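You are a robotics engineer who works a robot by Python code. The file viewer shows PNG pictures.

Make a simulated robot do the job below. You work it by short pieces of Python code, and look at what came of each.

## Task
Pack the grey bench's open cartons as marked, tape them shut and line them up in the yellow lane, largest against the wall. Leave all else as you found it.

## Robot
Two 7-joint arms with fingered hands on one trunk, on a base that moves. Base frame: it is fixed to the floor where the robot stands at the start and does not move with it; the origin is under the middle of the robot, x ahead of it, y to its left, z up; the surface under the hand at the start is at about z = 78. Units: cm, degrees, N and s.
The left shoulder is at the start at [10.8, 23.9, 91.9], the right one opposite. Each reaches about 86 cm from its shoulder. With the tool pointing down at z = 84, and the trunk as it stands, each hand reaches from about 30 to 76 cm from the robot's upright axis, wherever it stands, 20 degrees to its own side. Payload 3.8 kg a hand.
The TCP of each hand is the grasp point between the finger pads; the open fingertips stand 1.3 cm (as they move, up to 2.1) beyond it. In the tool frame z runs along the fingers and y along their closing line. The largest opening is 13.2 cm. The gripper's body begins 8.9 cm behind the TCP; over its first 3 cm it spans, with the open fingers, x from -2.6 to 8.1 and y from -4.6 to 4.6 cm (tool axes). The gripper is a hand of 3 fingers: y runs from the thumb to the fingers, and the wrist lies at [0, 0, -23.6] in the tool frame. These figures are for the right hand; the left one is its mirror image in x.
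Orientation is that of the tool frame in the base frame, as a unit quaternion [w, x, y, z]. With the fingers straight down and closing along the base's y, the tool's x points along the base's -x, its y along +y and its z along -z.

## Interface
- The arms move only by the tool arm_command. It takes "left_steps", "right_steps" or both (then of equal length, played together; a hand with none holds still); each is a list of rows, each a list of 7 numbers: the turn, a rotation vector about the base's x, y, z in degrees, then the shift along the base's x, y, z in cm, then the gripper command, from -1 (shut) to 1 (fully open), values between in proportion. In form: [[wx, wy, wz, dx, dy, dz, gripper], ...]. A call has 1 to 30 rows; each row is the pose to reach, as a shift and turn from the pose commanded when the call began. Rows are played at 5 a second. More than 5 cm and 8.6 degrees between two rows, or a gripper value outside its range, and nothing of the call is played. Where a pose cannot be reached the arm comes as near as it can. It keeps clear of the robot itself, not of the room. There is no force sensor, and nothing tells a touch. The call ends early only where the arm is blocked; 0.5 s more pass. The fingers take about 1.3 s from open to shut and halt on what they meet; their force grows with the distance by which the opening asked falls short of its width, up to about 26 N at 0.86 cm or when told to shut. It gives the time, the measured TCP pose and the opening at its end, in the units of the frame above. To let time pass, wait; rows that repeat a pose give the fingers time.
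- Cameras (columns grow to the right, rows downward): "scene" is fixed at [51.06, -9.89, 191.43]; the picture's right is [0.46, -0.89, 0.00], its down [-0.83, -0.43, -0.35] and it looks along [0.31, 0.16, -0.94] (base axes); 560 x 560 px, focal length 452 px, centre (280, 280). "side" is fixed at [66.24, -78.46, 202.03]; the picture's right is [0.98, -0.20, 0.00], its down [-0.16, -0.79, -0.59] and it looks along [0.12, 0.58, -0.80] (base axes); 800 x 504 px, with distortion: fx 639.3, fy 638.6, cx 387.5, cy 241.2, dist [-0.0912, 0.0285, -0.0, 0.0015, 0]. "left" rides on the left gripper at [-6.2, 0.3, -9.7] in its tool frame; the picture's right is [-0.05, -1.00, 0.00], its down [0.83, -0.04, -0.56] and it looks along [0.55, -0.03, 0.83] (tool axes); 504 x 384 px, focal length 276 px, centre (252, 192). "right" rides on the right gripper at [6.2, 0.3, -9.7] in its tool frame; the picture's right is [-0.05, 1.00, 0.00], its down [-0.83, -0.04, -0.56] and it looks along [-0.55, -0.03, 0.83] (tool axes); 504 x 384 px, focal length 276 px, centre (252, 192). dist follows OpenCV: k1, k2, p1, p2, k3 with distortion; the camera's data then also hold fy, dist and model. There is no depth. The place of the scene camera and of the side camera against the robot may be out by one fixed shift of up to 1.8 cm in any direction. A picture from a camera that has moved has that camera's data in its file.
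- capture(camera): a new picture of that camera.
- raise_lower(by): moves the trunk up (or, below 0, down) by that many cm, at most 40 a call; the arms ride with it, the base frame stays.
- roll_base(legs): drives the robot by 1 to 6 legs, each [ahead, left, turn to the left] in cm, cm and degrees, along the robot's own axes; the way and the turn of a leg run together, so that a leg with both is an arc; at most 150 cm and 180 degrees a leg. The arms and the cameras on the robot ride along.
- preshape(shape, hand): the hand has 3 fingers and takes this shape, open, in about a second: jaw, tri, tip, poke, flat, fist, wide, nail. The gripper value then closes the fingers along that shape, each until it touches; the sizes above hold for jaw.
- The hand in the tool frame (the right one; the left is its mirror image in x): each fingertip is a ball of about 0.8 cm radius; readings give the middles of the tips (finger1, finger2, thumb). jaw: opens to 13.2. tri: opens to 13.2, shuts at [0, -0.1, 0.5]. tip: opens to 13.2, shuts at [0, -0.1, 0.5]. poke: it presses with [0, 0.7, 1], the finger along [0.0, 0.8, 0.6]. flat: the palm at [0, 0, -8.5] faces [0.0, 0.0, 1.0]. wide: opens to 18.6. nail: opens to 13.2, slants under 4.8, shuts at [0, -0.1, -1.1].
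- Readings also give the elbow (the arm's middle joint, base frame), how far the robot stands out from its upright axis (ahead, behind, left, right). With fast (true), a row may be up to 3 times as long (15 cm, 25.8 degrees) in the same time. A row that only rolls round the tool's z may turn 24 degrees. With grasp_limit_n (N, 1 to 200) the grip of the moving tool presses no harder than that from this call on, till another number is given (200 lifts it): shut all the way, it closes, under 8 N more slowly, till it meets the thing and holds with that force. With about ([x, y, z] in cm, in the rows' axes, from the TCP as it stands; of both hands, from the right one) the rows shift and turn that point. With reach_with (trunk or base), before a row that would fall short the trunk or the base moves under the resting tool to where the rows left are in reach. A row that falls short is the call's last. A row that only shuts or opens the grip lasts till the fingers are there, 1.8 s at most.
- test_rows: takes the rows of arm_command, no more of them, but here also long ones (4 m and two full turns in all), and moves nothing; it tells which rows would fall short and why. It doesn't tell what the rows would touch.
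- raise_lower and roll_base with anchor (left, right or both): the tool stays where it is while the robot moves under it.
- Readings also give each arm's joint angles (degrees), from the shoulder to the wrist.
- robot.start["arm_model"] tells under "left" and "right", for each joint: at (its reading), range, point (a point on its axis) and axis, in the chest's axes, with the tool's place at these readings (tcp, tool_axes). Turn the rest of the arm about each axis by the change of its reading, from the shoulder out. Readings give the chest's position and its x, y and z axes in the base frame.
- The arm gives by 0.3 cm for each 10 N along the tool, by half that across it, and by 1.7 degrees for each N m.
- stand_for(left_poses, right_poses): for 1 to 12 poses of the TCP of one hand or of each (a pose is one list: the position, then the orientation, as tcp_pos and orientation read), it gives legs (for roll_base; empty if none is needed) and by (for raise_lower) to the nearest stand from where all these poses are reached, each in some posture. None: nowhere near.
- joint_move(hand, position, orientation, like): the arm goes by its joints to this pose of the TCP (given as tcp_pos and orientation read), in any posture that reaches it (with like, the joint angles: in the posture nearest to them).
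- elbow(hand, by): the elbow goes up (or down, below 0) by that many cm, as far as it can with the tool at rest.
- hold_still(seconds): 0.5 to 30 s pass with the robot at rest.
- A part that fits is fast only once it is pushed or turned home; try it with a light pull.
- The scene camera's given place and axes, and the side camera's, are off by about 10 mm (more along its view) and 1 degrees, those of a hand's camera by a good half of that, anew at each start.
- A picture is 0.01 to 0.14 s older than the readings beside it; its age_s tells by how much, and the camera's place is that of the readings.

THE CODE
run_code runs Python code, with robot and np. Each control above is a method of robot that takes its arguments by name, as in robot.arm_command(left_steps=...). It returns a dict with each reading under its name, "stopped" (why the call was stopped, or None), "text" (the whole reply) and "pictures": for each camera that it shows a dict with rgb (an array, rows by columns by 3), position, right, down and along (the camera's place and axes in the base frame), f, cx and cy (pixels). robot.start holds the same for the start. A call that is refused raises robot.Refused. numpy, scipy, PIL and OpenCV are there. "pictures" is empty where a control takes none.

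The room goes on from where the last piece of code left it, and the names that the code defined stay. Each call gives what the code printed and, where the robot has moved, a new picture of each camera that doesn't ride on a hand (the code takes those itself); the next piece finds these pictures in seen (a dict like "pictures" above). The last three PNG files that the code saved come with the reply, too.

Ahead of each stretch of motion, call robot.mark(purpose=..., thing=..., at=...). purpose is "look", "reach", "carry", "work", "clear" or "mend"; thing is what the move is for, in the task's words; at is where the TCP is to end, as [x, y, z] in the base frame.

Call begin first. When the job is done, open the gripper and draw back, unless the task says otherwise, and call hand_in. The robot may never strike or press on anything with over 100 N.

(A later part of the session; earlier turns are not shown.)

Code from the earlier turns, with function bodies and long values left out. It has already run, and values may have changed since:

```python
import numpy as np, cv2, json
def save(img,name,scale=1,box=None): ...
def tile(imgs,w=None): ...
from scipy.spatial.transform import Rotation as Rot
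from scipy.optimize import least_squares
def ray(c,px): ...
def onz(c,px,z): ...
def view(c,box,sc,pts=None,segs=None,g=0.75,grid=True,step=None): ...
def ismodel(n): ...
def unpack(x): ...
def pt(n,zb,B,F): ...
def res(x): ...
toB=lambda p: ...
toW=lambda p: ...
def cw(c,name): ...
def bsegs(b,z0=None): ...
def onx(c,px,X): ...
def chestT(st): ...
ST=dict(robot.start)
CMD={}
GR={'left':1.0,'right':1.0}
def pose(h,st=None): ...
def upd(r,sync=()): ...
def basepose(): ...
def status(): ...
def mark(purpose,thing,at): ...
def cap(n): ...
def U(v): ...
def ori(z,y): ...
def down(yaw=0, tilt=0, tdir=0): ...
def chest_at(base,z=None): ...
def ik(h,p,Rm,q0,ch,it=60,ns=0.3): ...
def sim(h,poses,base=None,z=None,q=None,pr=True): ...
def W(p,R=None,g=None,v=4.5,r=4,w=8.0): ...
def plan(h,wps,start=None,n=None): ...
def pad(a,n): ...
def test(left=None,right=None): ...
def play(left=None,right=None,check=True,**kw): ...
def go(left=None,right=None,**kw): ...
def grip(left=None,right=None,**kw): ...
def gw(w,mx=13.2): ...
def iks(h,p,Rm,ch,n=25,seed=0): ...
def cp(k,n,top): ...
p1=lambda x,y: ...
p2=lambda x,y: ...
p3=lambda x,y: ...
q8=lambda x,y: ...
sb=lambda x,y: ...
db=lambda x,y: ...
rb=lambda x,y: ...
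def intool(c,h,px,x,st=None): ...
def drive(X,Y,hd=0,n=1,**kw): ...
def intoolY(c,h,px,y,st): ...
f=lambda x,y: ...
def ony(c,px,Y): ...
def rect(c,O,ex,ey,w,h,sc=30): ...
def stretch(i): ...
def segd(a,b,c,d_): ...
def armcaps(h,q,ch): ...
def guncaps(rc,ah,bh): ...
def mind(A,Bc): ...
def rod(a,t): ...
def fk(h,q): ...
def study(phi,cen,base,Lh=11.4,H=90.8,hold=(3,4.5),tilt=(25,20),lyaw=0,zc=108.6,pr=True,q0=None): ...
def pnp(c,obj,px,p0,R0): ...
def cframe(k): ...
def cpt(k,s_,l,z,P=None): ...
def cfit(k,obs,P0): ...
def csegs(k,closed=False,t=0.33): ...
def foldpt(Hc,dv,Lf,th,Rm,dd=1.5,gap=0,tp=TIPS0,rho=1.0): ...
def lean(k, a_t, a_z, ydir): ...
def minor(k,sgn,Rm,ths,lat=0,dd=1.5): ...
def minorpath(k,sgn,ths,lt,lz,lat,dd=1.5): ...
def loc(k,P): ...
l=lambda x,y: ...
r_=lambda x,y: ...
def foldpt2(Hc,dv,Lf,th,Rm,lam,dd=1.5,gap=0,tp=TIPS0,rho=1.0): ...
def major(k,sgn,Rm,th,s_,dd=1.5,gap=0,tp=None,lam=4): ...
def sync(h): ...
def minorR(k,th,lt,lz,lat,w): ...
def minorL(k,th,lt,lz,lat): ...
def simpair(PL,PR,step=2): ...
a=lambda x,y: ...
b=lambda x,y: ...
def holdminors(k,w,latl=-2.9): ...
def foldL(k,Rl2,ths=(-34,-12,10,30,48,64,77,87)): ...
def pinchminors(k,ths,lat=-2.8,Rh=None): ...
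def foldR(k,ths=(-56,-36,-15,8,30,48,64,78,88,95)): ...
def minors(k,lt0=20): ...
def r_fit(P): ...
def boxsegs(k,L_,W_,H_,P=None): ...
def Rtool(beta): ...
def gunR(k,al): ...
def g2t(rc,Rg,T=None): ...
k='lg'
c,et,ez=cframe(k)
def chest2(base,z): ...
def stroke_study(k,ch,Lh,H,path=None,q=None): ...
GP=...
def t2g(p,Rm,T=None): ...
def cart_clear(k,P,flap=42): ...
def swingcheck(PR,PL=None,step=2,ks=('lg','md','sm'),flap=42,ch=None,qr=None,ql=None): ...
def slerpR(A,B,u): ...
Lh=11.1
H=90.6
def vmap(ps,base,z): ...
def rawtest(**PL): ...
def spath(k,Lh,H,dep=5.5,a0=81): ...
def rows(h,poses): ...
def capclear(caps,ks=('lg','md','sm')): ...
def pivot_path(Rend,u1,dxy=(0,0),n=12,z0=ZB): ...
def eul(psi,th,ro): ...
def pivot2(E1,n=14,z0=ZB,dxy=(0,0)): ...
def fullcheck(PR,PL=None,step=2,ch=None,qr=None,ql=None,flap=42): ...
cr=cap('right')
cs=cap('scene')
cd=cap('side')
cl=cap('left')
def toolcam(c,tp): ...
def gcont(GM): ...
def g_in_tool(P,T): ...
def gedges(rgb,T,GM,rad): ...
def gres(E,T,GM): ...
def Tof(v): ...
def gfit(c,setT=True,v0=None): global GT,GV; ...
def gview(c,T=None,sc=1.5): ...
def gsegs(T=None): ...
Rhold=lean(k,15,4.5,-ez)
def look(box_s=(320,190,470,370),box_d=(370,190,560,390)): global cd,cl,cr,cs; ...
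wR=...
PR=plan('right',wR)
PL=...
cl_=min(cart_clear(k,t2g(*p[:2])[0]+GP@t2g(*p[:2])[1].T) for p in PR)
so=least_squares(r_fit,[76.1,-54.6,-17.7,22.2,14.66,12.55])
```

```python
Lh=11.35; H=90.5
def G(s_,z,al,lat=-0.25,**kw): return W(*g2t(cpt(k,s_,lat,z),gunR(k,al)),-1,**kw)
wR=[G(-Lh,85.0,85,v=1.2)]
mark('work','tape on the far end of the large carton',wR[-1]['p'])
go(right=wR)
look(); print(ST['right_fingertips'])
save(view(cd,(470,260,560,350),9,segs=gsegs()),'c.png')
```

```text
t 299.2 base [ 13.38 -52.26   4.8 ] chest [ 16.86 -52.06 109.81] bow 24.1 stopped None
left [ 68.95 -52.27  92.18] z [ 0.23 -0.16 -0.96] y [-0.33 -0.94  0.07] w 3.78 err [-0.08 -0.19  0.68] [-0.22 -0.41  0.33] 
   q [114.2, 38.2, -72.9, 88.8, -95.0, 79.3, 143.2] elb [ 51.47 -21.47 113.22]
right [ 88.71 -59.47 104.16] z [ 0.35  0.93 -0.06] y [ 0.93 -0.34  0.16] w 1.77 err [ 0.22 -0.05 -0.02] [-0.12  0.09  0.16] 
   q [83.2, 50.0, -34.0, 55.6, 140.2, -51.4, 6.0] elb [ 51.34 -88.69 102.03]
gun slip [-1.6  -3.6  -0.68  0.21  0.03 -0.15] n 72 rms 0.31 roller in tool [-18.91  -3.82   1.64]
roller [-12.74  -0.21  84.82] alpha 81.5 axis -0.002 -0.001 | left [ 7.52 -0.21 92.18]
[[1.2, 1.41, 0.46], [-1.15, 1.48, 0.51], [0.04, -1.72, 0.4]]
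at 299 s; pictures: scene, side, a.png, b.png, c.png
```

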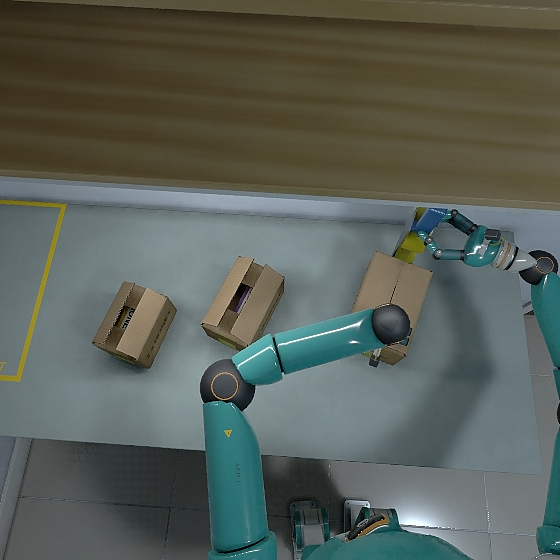

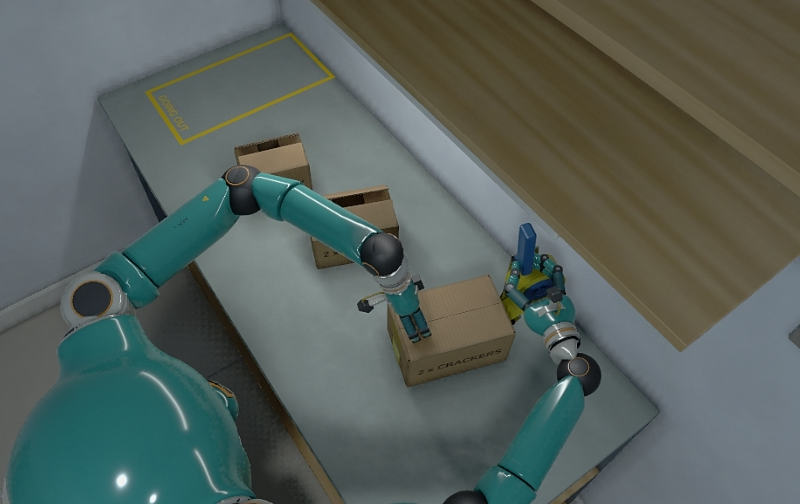

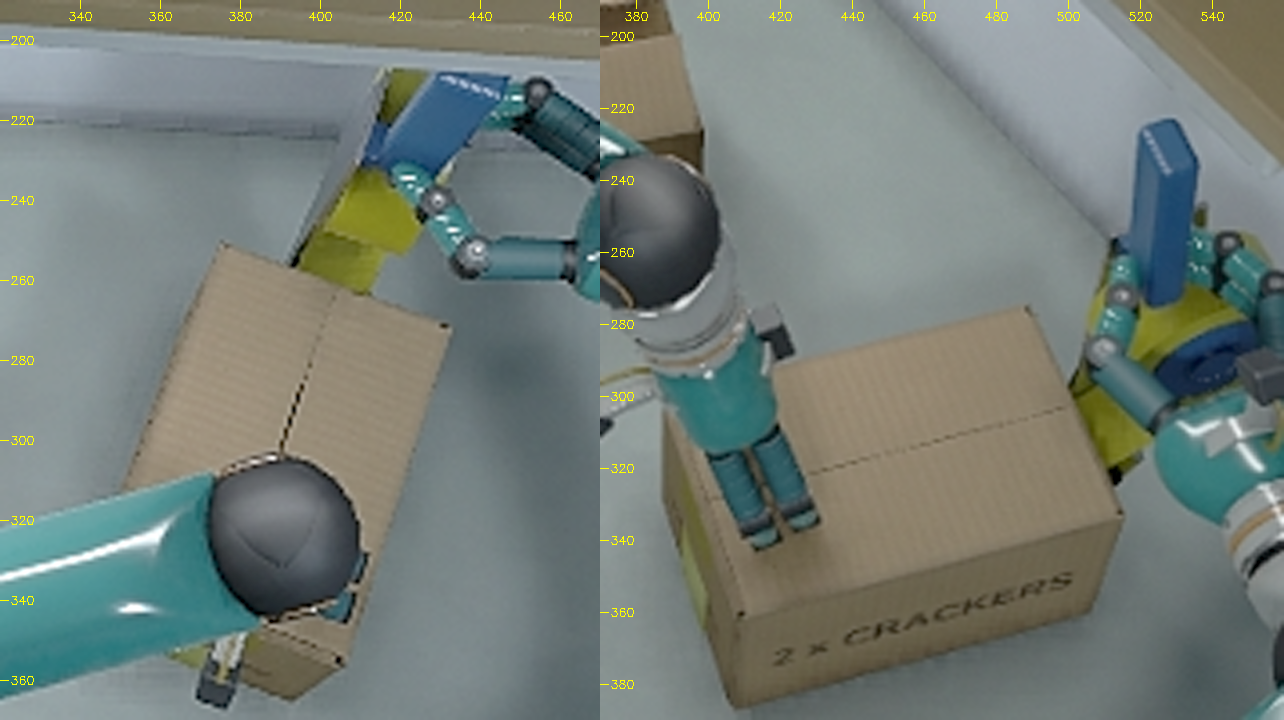

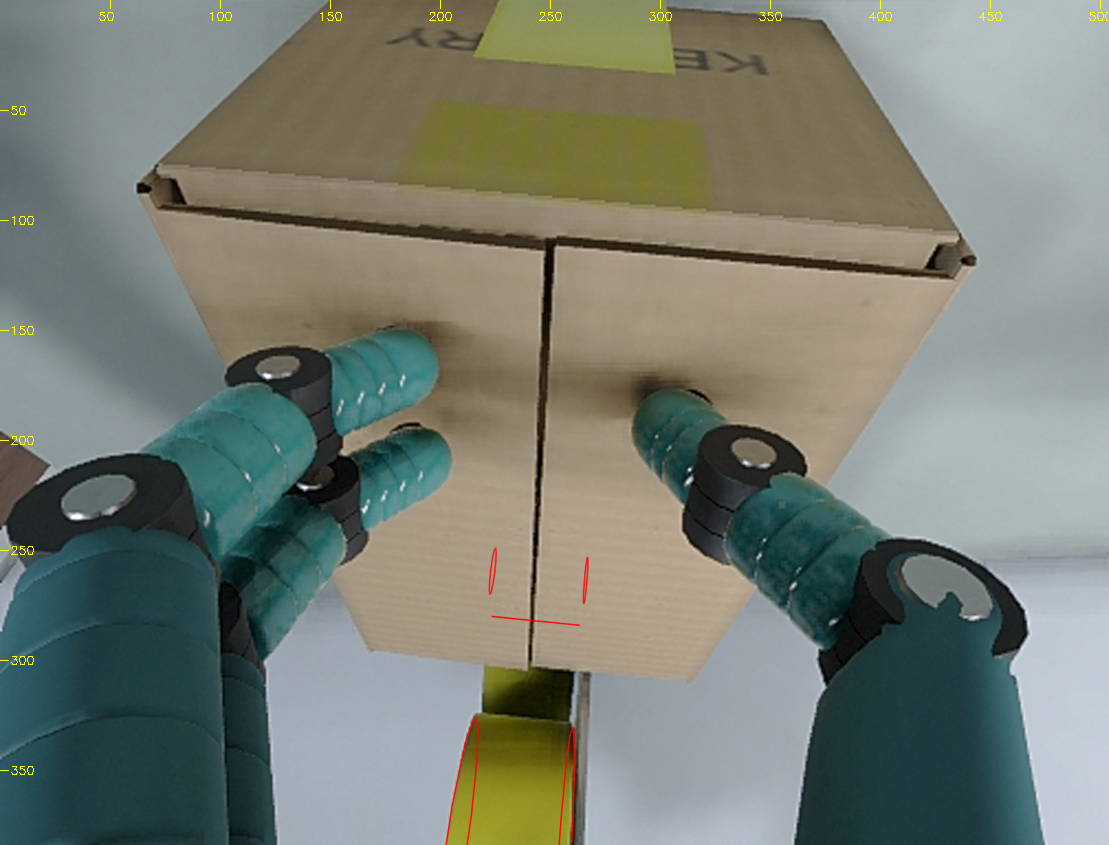

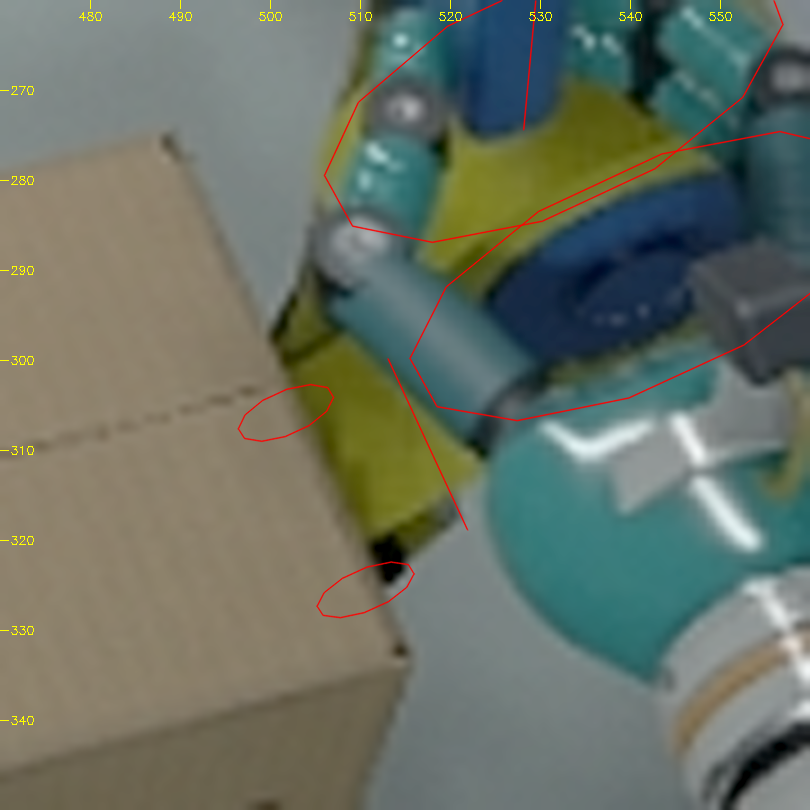

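```python
print(loc(k,t2g(*CMD['right'])[0]))
wR=[G(-12.05,89.3,83,v=1.2,r=0.5),G(-11.7,91.0,83,v=0.9,r=0.5),G(-10.8,91.65,84,v=0.9,r=0.5),G(-9,91.4,86,v=1.0,r=0.5),G(-5,91.3,90,v=1.2)]
PR=plan('right',wR); PL=plan('left',[W(CMD['left'][0]-[0,0,0.2],v=0.2)])
mark('work','tape along the seam of the large carton',wR[-1]['p'])
play(right=PR,left=PL)
look(); print(ST['right_fingertips'])
```

```text
[-12.53  -0.18  84.84]
t 302.3 base [ 13.38 -52.26   4.8 ] chest [ 16.95 -52.08 109.73] bow 24.3 stopped None
left [ 68.96 -52.28  92.13] z [ 0.23 -0.15 -0.96] y [-0.33 -0.94  0.07] w 3.88 err [-0.07 -0.19  0.83] [-0.1  -0.46  0.23] 
   q [115.5, 38.5, -74.4, 88.8, -94.1, 78.4, 143.3] elb [ 51.47 -21.18 113.74]
right [ 84.11 -58.09 110.32] z [ 0.34  0.94 -0.07] y [ 0.94 -0.34  0.01] w 1.77 err [ 0.07 -0.12  0.01] [-0.28  0.29  0.17] 
   q [84.7, 59.9, -38.1, 73.9, 140.8, -42.4, 27.2] elb [ 49.84 -92.78 104.89]
gun slip [-1.71 -3.99 -2.85  0.18  0.04 -0.12] n 75 rms 0.31 roller in tool [-18.72  -4.54   1.72]
roller [-4.32 -0.36 91.49] alpha 92.4 axis 0.004 0.001 | left [ 7.51 -0.21 92.13]
[[1.19, 1.59, 0.37], [-1.13, 1.45, 0.51], [0.04, -1.72, 0.4]]
at 302 s; pictures: scene, side, a.png, b.png, c.png
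```

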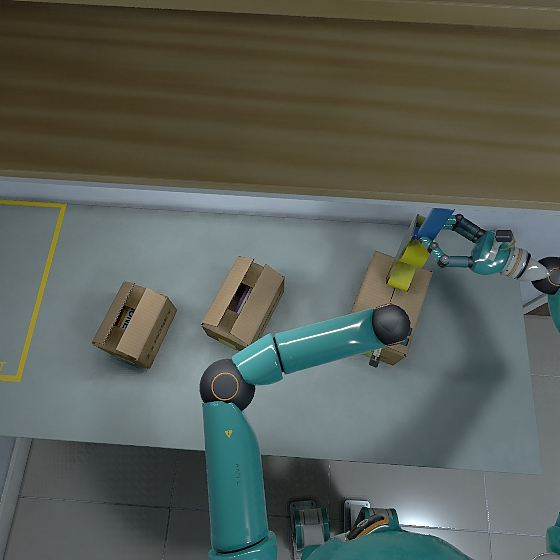

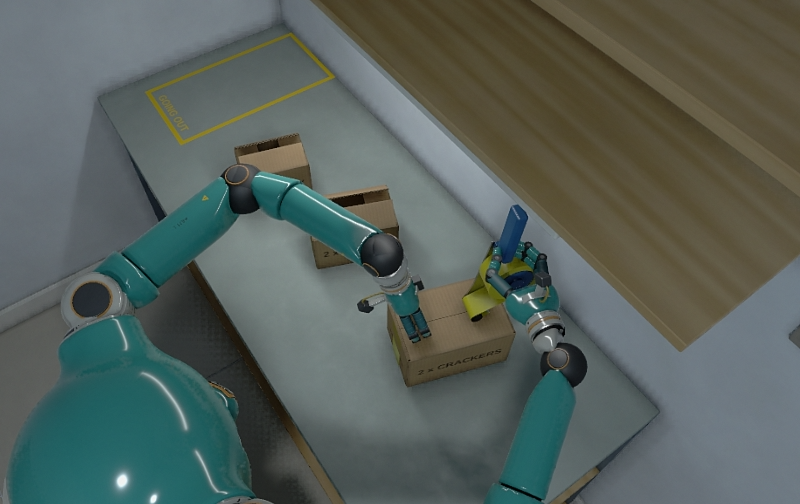

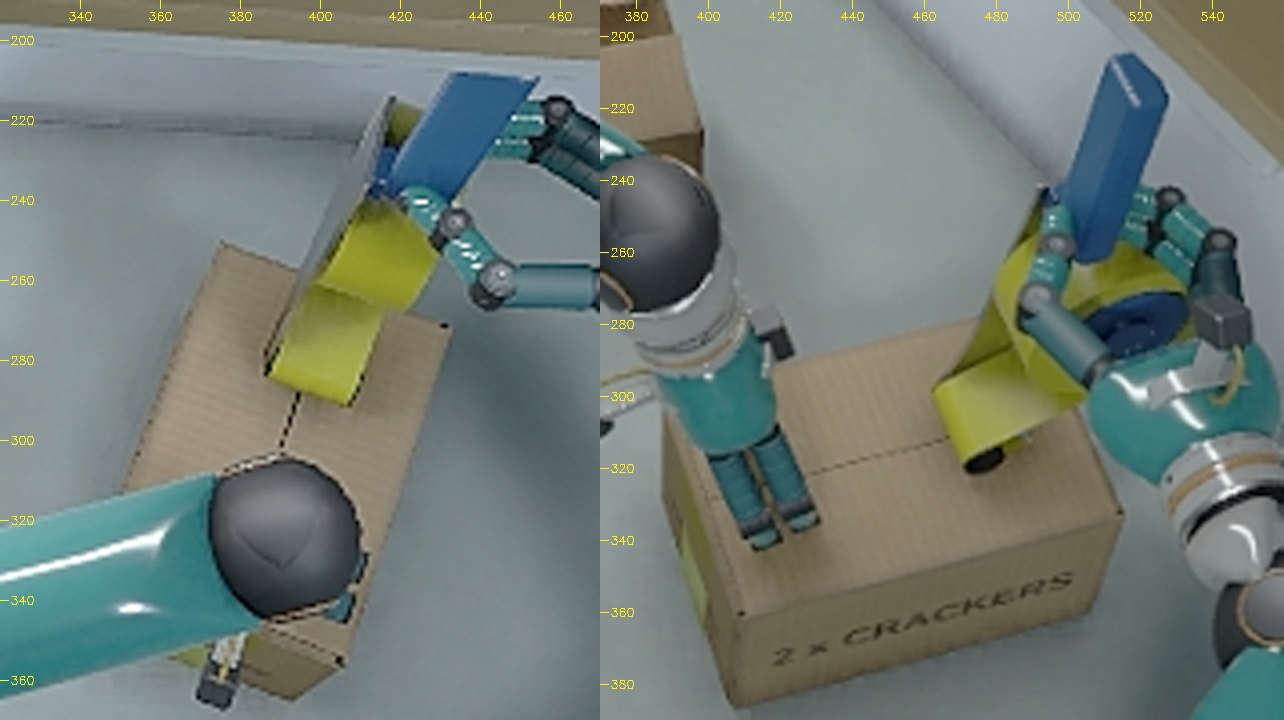

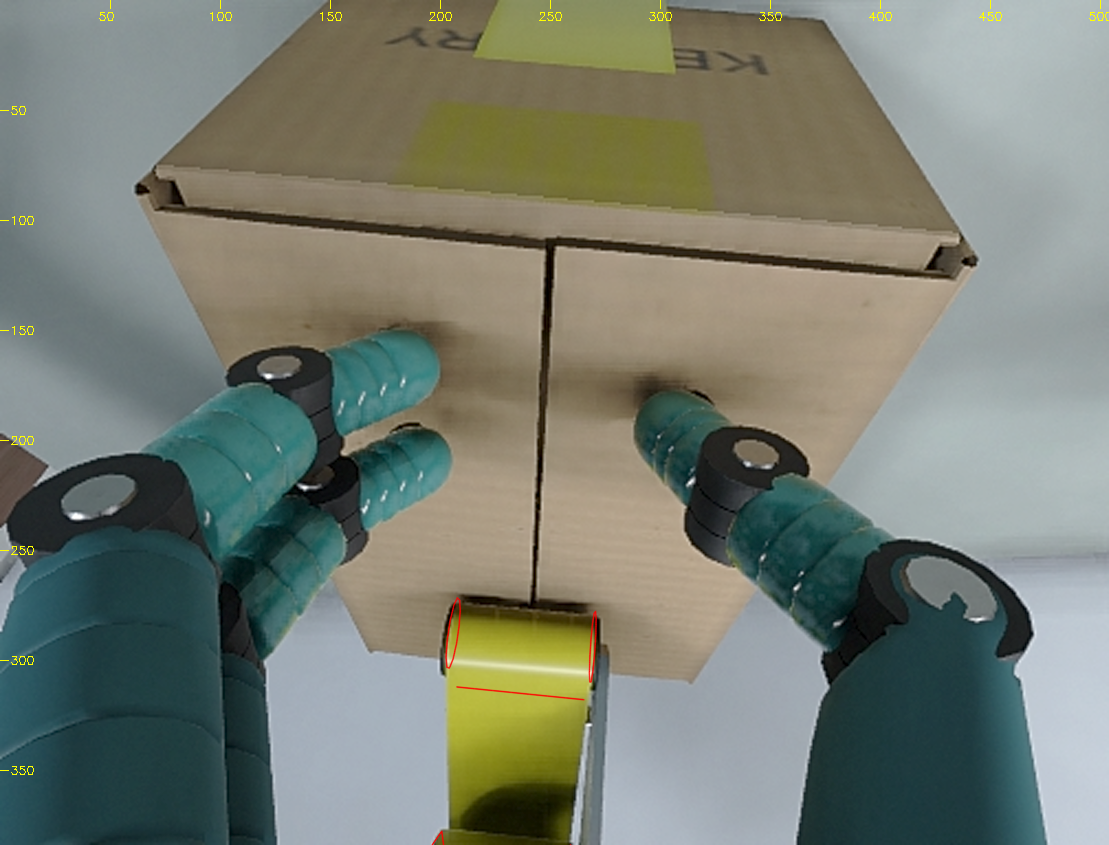

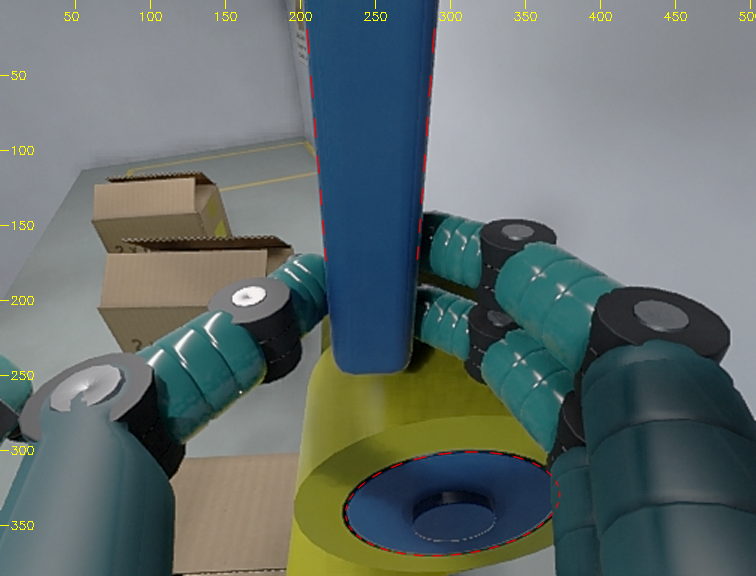

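```python
tp_=[(cpt(k,-11.35,l_,90.5),cpt(k,-4.5,l_,90.5)) for l_ in(-2.6,2.2)]
save(tile([view(cd,(455,275,525,345),10,g=0.6),view(cd,(455,275,525,345),10,segs=tp_)]),'a.png')
save(tile([view(cs,(375,240,440,300),10,g=0.6),view(cs,(375,240,440,300),10,segs=tp_)]),'b.png')
```

```text
at 302 s; pictures: a.png, b.png
```

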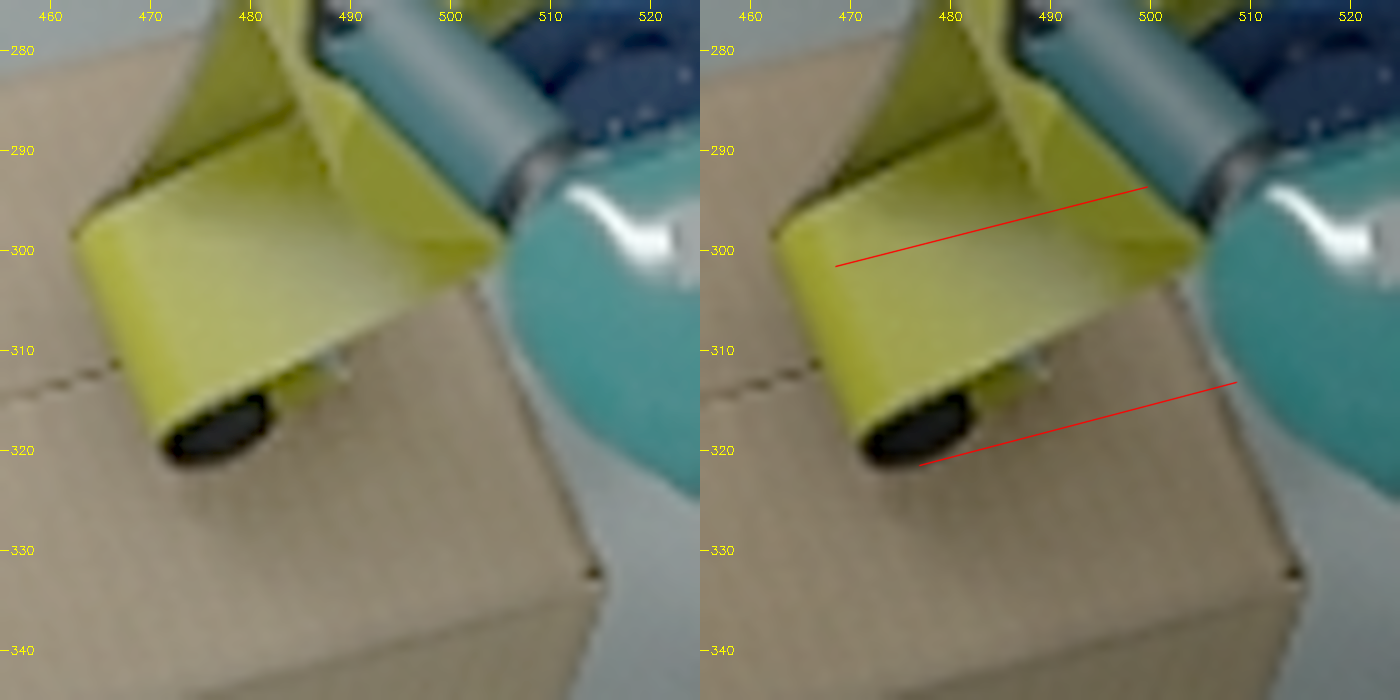

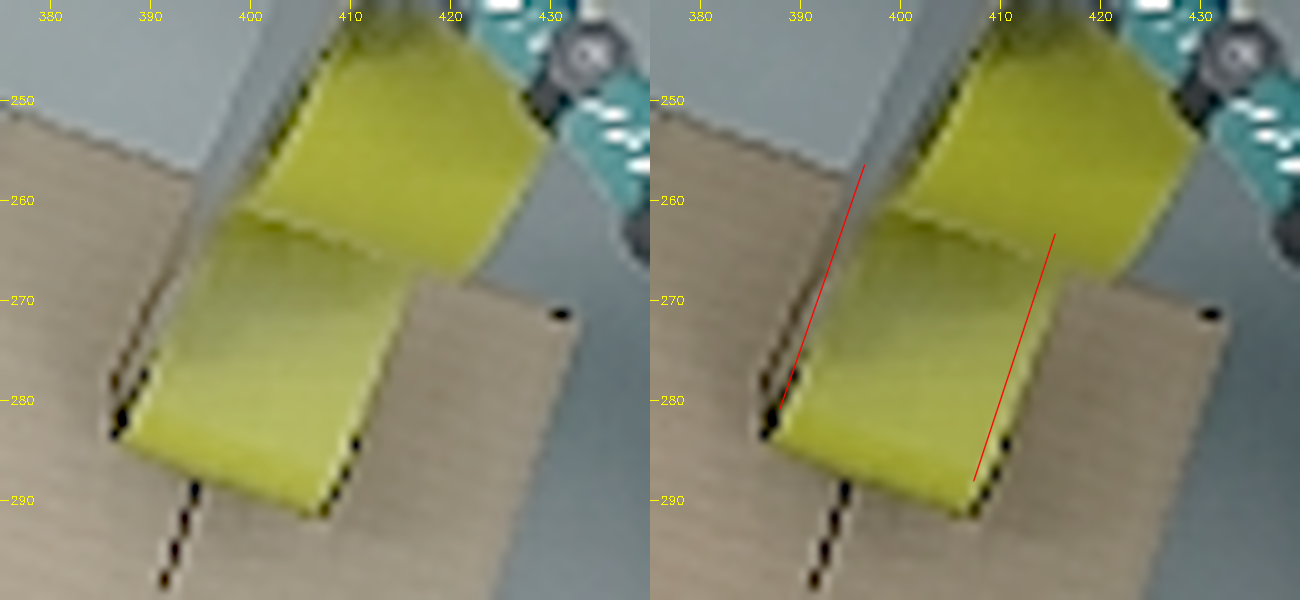

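```python
wR=[G(-6,92.8,88,v=2.5,r=1),G(-13.9,92.8,82,v=3,r=1.2),G(-13.9,86,86,v=3,r=1),G(-12.6,85.2,88,v=1.5)]
PR=plan('right',wR)
def twist(ps,deg,n=3,dp=(0,0,0)):
    c,et,ez=cframe(k); return [(ps[0]+np.array(dp)*u,Rot.from_rotvec(ez*deg*u,degrees=True).as_matrix()@ps[1],-1) for u in np.linspace(0,1,n+1)[1:]]
PR+=twist(PR[-1],9)
print(loc(k,t2g(*PR[-1][:2])[0]))
mark('mend','tape on the far end of the large carton',PR[-1][0])
play(right=PR,left=[(*CMD['left'],GR['left'])])
look(); print(ST['right_fingertips'])
save(view(cd,(470,260,560,350),9,g=0.6),'c.png')
```

```text
[-9.65 -0.25 85.89]
t 304.7 base [ 13.38 -52.26   4.8 ] chest [ 16.87 -51.99 109.99] bow 24.0 stopped None
left [ 69.01 -52.14  92.1 ] z [ 0.23 -0.15 -0.96] y [-0.33 -0.94  0.07] w 3.7 err [-0.03 -0.06  0.8 ] [ 0.   -0.5   0.24] 
   q [115.1, 38.4, -74.6, 88.7, -94.2, 78.2, 143.2] elb [ 51.35 -21.52 114.27]
right [ 90.85 -60.33 104.15] z [ 0.34  0.94 -0.08] y [ 0.93 -0.35 -0.06] w 1.77 err [ 0.22 -0.19 -0.16] [-0.55 -0.53 -0.42] 
   q [88.7, 45.3, -32.0, 41.0, 137.2, -60.0, 15.3] elb [ 53.31 -85.58 103.25]
gun slip [-1.41 -4.34  4.36  0.21  0.01 -0.12] n 67 rms 0.45 roller in tool [-19.16  -2.13   1.91]
roller [-12.53  -0.37  85.07] alpha 89.1 axis -0.009 -0.002 | left [ 7.51 -0.07 92.1 ]
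[[1.25, 1.45, 0.43], [-1.24, 1.57, 0.62], [0.04, -1.72, 0.41]]
at 305 s; pictures: scene, side, a.png, b.png, c.png
```

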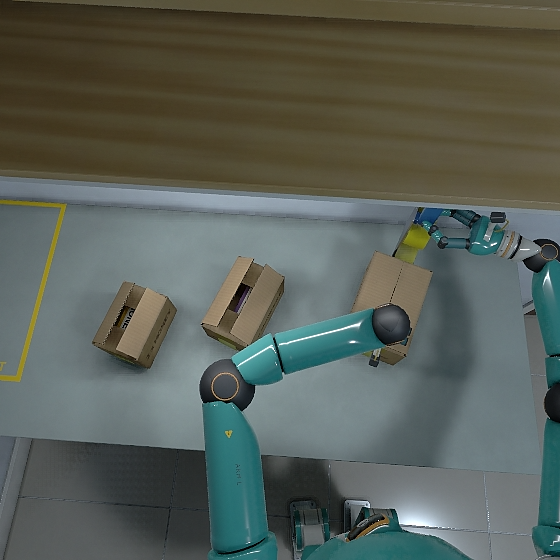

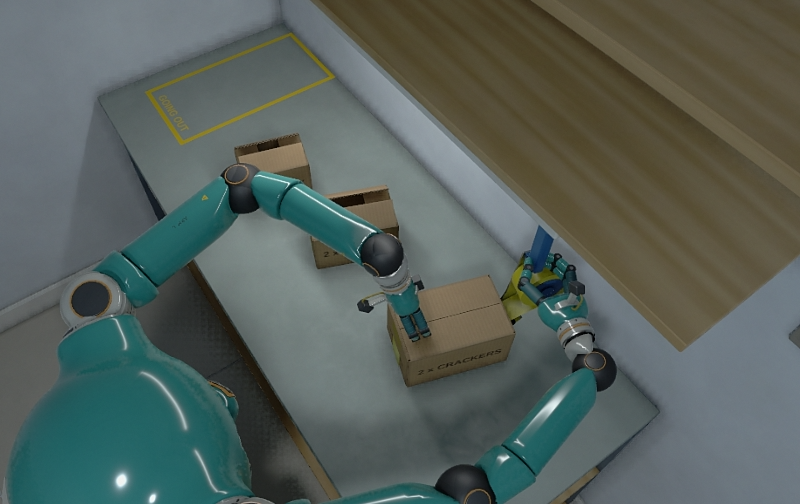

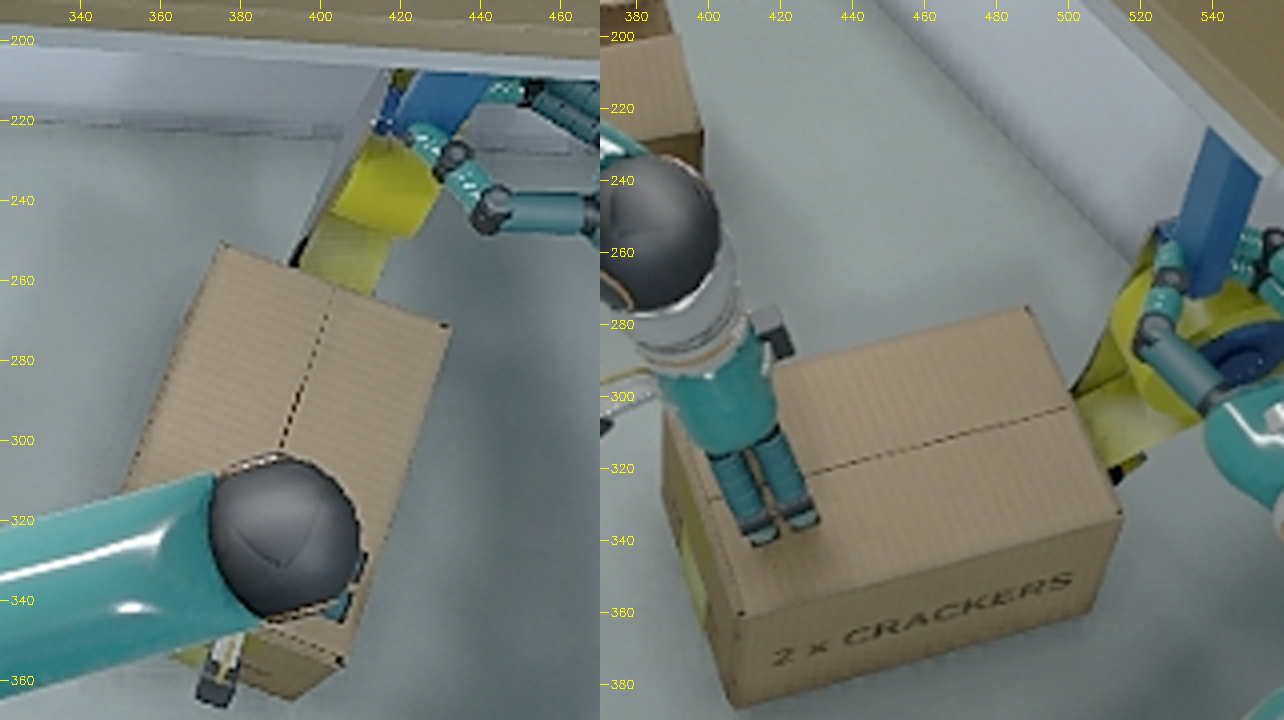

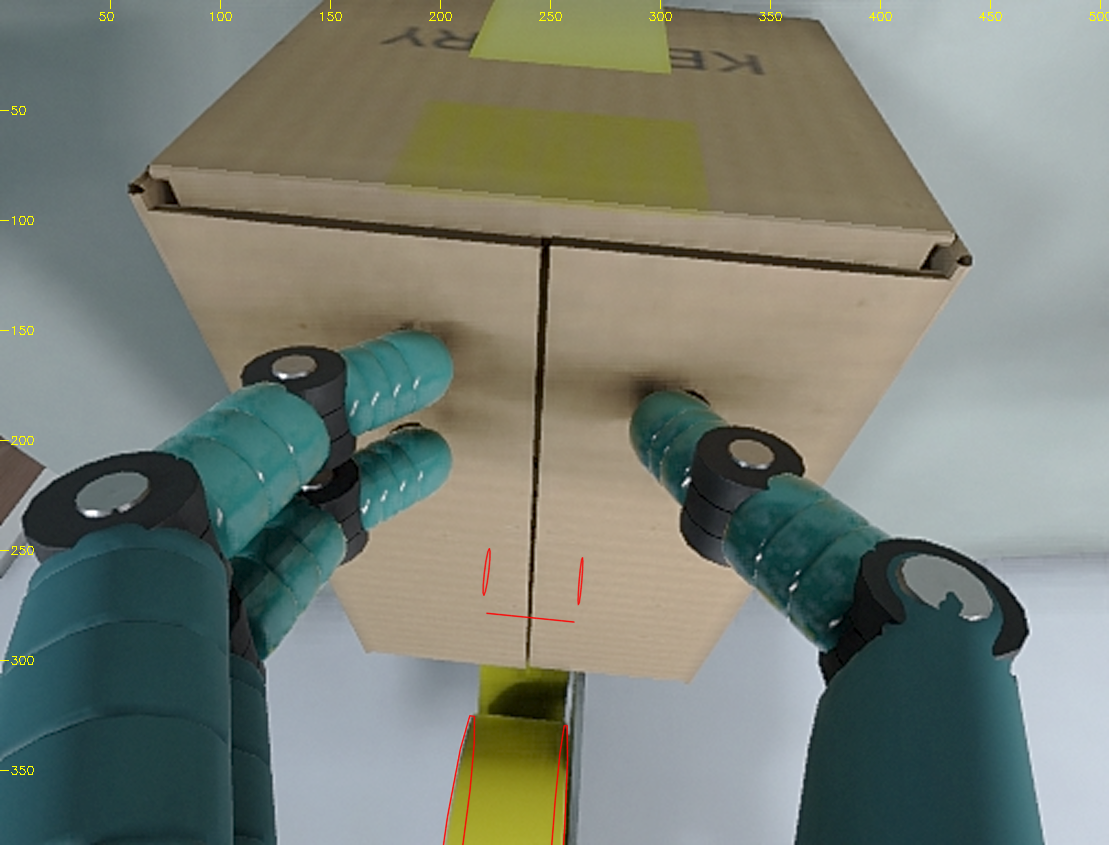

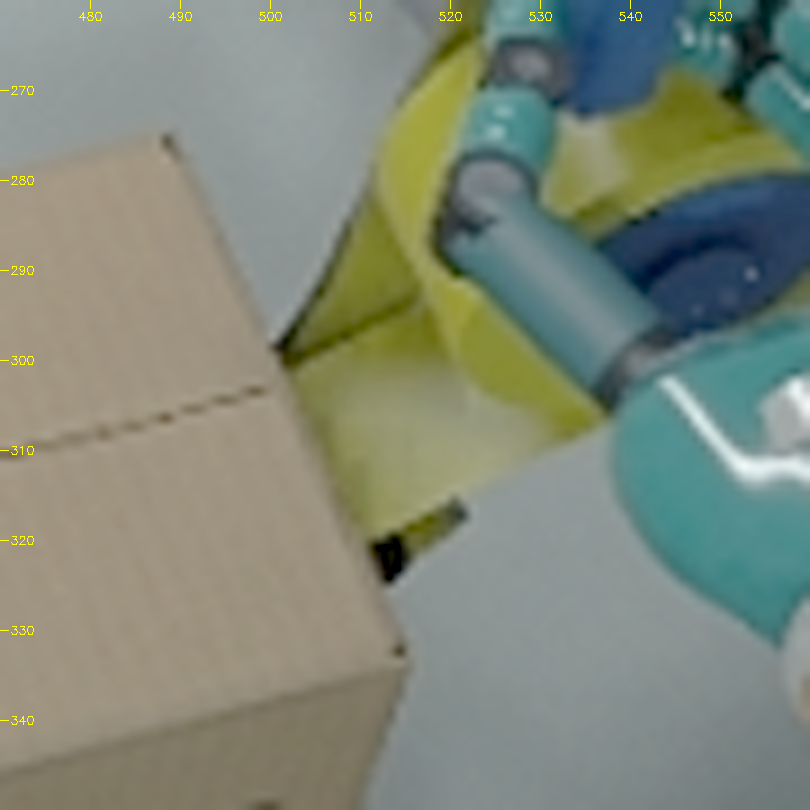

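```python
PR=twist((*CMD['right'],-1),8,n=3)
mark('work','tape on the far end of the large carton',PR[-1][0])
play(right=PR,left=[(*CMD['left'],GR['left'])])
look(); print(ST['right_fingertips'])
save(tile([view(cd,(470,260,560,350),8,g=0.6),gview(cr)]),'c.png')
```

```text
t 305.9 base [ 13.38 -52.26   4.8 ] chest [ 16.88 -51.99 109.99] bow 24.0 stopped None
left [ 69.01 -52.13  92.11] z [ 0.23 -0.15 -0.96] y [-0.33 -0.94  0.07] w 3.69 err [-0.02 -0.04  0.81] [-0.01 -0.49  0.36] 
   q [115.1, 38.4, -74.6, 88.7, -94.2, 78.2, 143.2] elb [ 51.35 -21.52 114.27]
right [ 90.8  -60.35 104.32] z [ 0.33  0.94 -0.07] y [ 0.92 -0.34 -0.19] w 1.83 err [ 0.17 -0.21  0.01] [-0.47 -1.05 -0.14] 
   q [89.4, 45.0, -32.5, 39.3, 138.0, -61.5, 22.0] elb [ 53.63 -85.51 103.9 ]
gun slip [-1.26 -5.06 12.01  0.36 -0.03 -0.11] n 62 rms 0.46 roller in tool [-19.38   0.52   2.19]
roller [-12.56  -0.14  85.09] alpha 89.0 axis -0.003 0.013 | left [ 7.5  -0.05 92.11]
[[1.2, 1.36, 0.48], [-1.2, 1.79, 0.52], [0.04, -1.72, 0.41]]
at 306 s; pictures: scene, side, a.png, b.png, c.png
```

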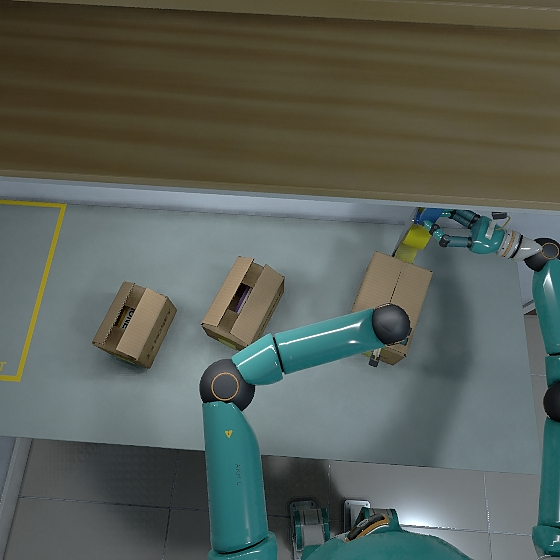

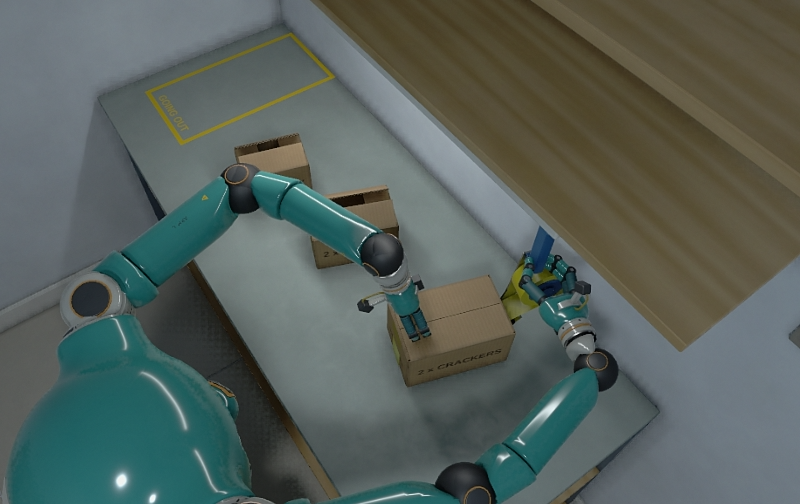

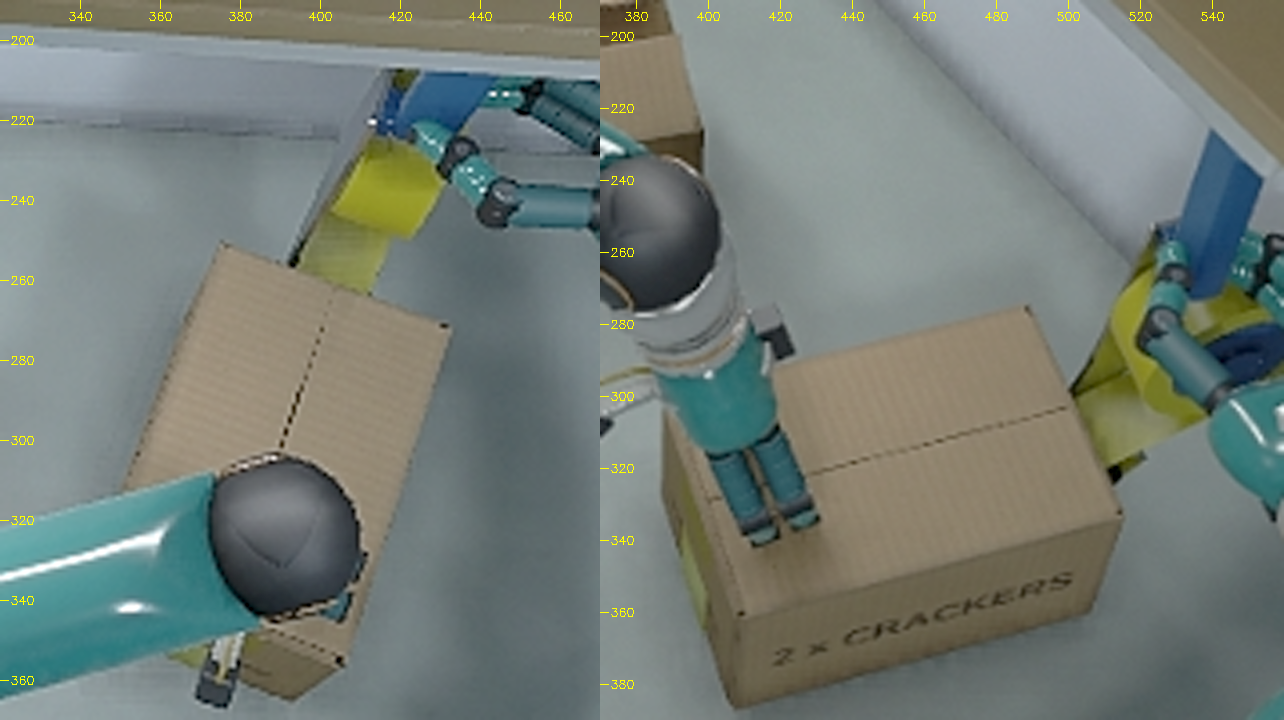

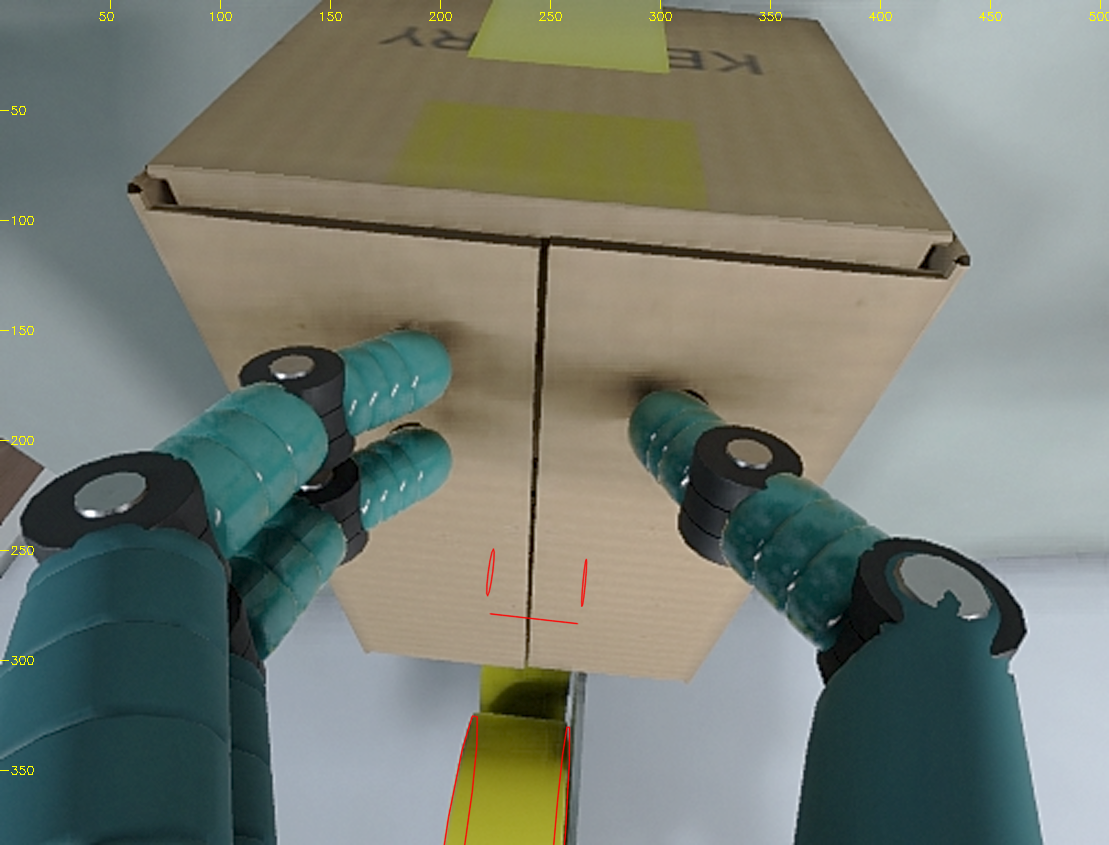

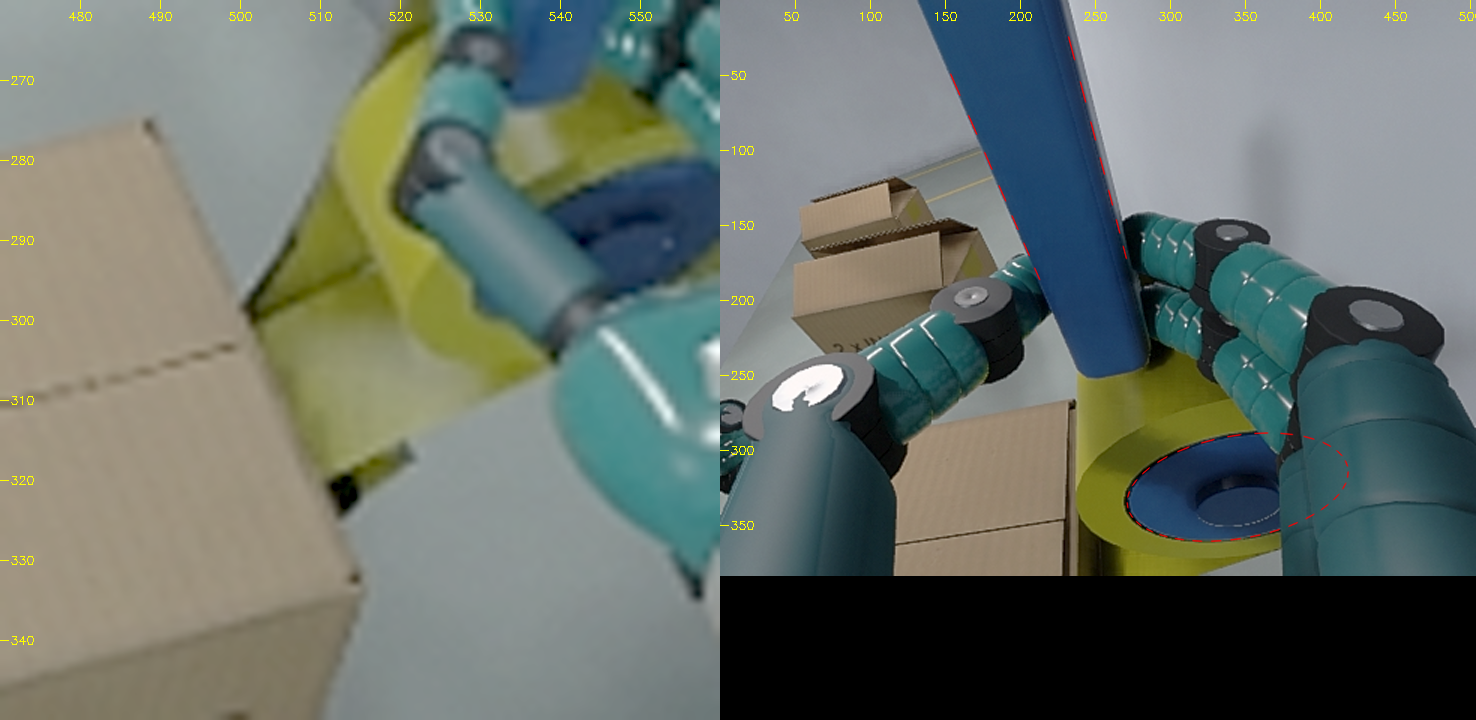

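```python
print(loc(k,t2g(*CMD['right'])[0]))
s0=loc(k,t2g(*CMD['right'])[0])[0]
wR=[G(s0+0.1,89.8,86,v=1.0)]
mark('work','tape on the far end of the large carton',wR[-1]['p'])
play(right=plan('right',wR),left=[(*CMD['left'],GR['left'])])
look(); print(ST['right_fingertips'])
save(tile([view(cd,(470,260,560,350),8,g=0.6),gview(cr)]),'c.png')
```

```text
[-11.95   0.03  85.15]
t 307.5 base [ 13.38 -52.26   4.8 ] chest [ 16.9  -52.05 109.74] bow 24.2 stopped None
left [ 69.01 -52.11  92.11] z [ 0.23 -0.15 -0.96] y [-0.33 -0.94  0.07] w 3.62 err [-0.02 -0.03  0.81] [ 0.15 -0.42  0.36] 
   q [115.3, 38.5, -74.5, 88.8, -94.1, 78.4, 143.2] elb [ 51.39 -21.24 113.94]
right [ 89.41 -59.56 108.92] z [ 0.34  0.94 -0.09] y [ 0.93 -0.35 -0.12] w 1.81 err [ 0.19  0.1  -0.26] [-0.64 -0.72 -0.28] 
   q [91.0, 50.7, -35.7, 50.4, 137.7, -56.1, 27.5] elb [ 52.59 -87.84 105.6 ]
gun slip [-1.4  -6.4  12.47  0.38 -0.03 -0.1 ] n 61 rms 0.41 roller in tool [-19.35   0.67   2.64]
roller [-12.47   0.23  89.48] alpha 84.6 axis -0.002 0.017 | left [ 7.51 -0.04 92.11]
[[1.2, 1.36, 0.48], [-1.2, 1.79, 0.52], [0.04, -1.72, 0.41]]
at 308 s; pictures: scene, side, a.png, b.png, c.png
```

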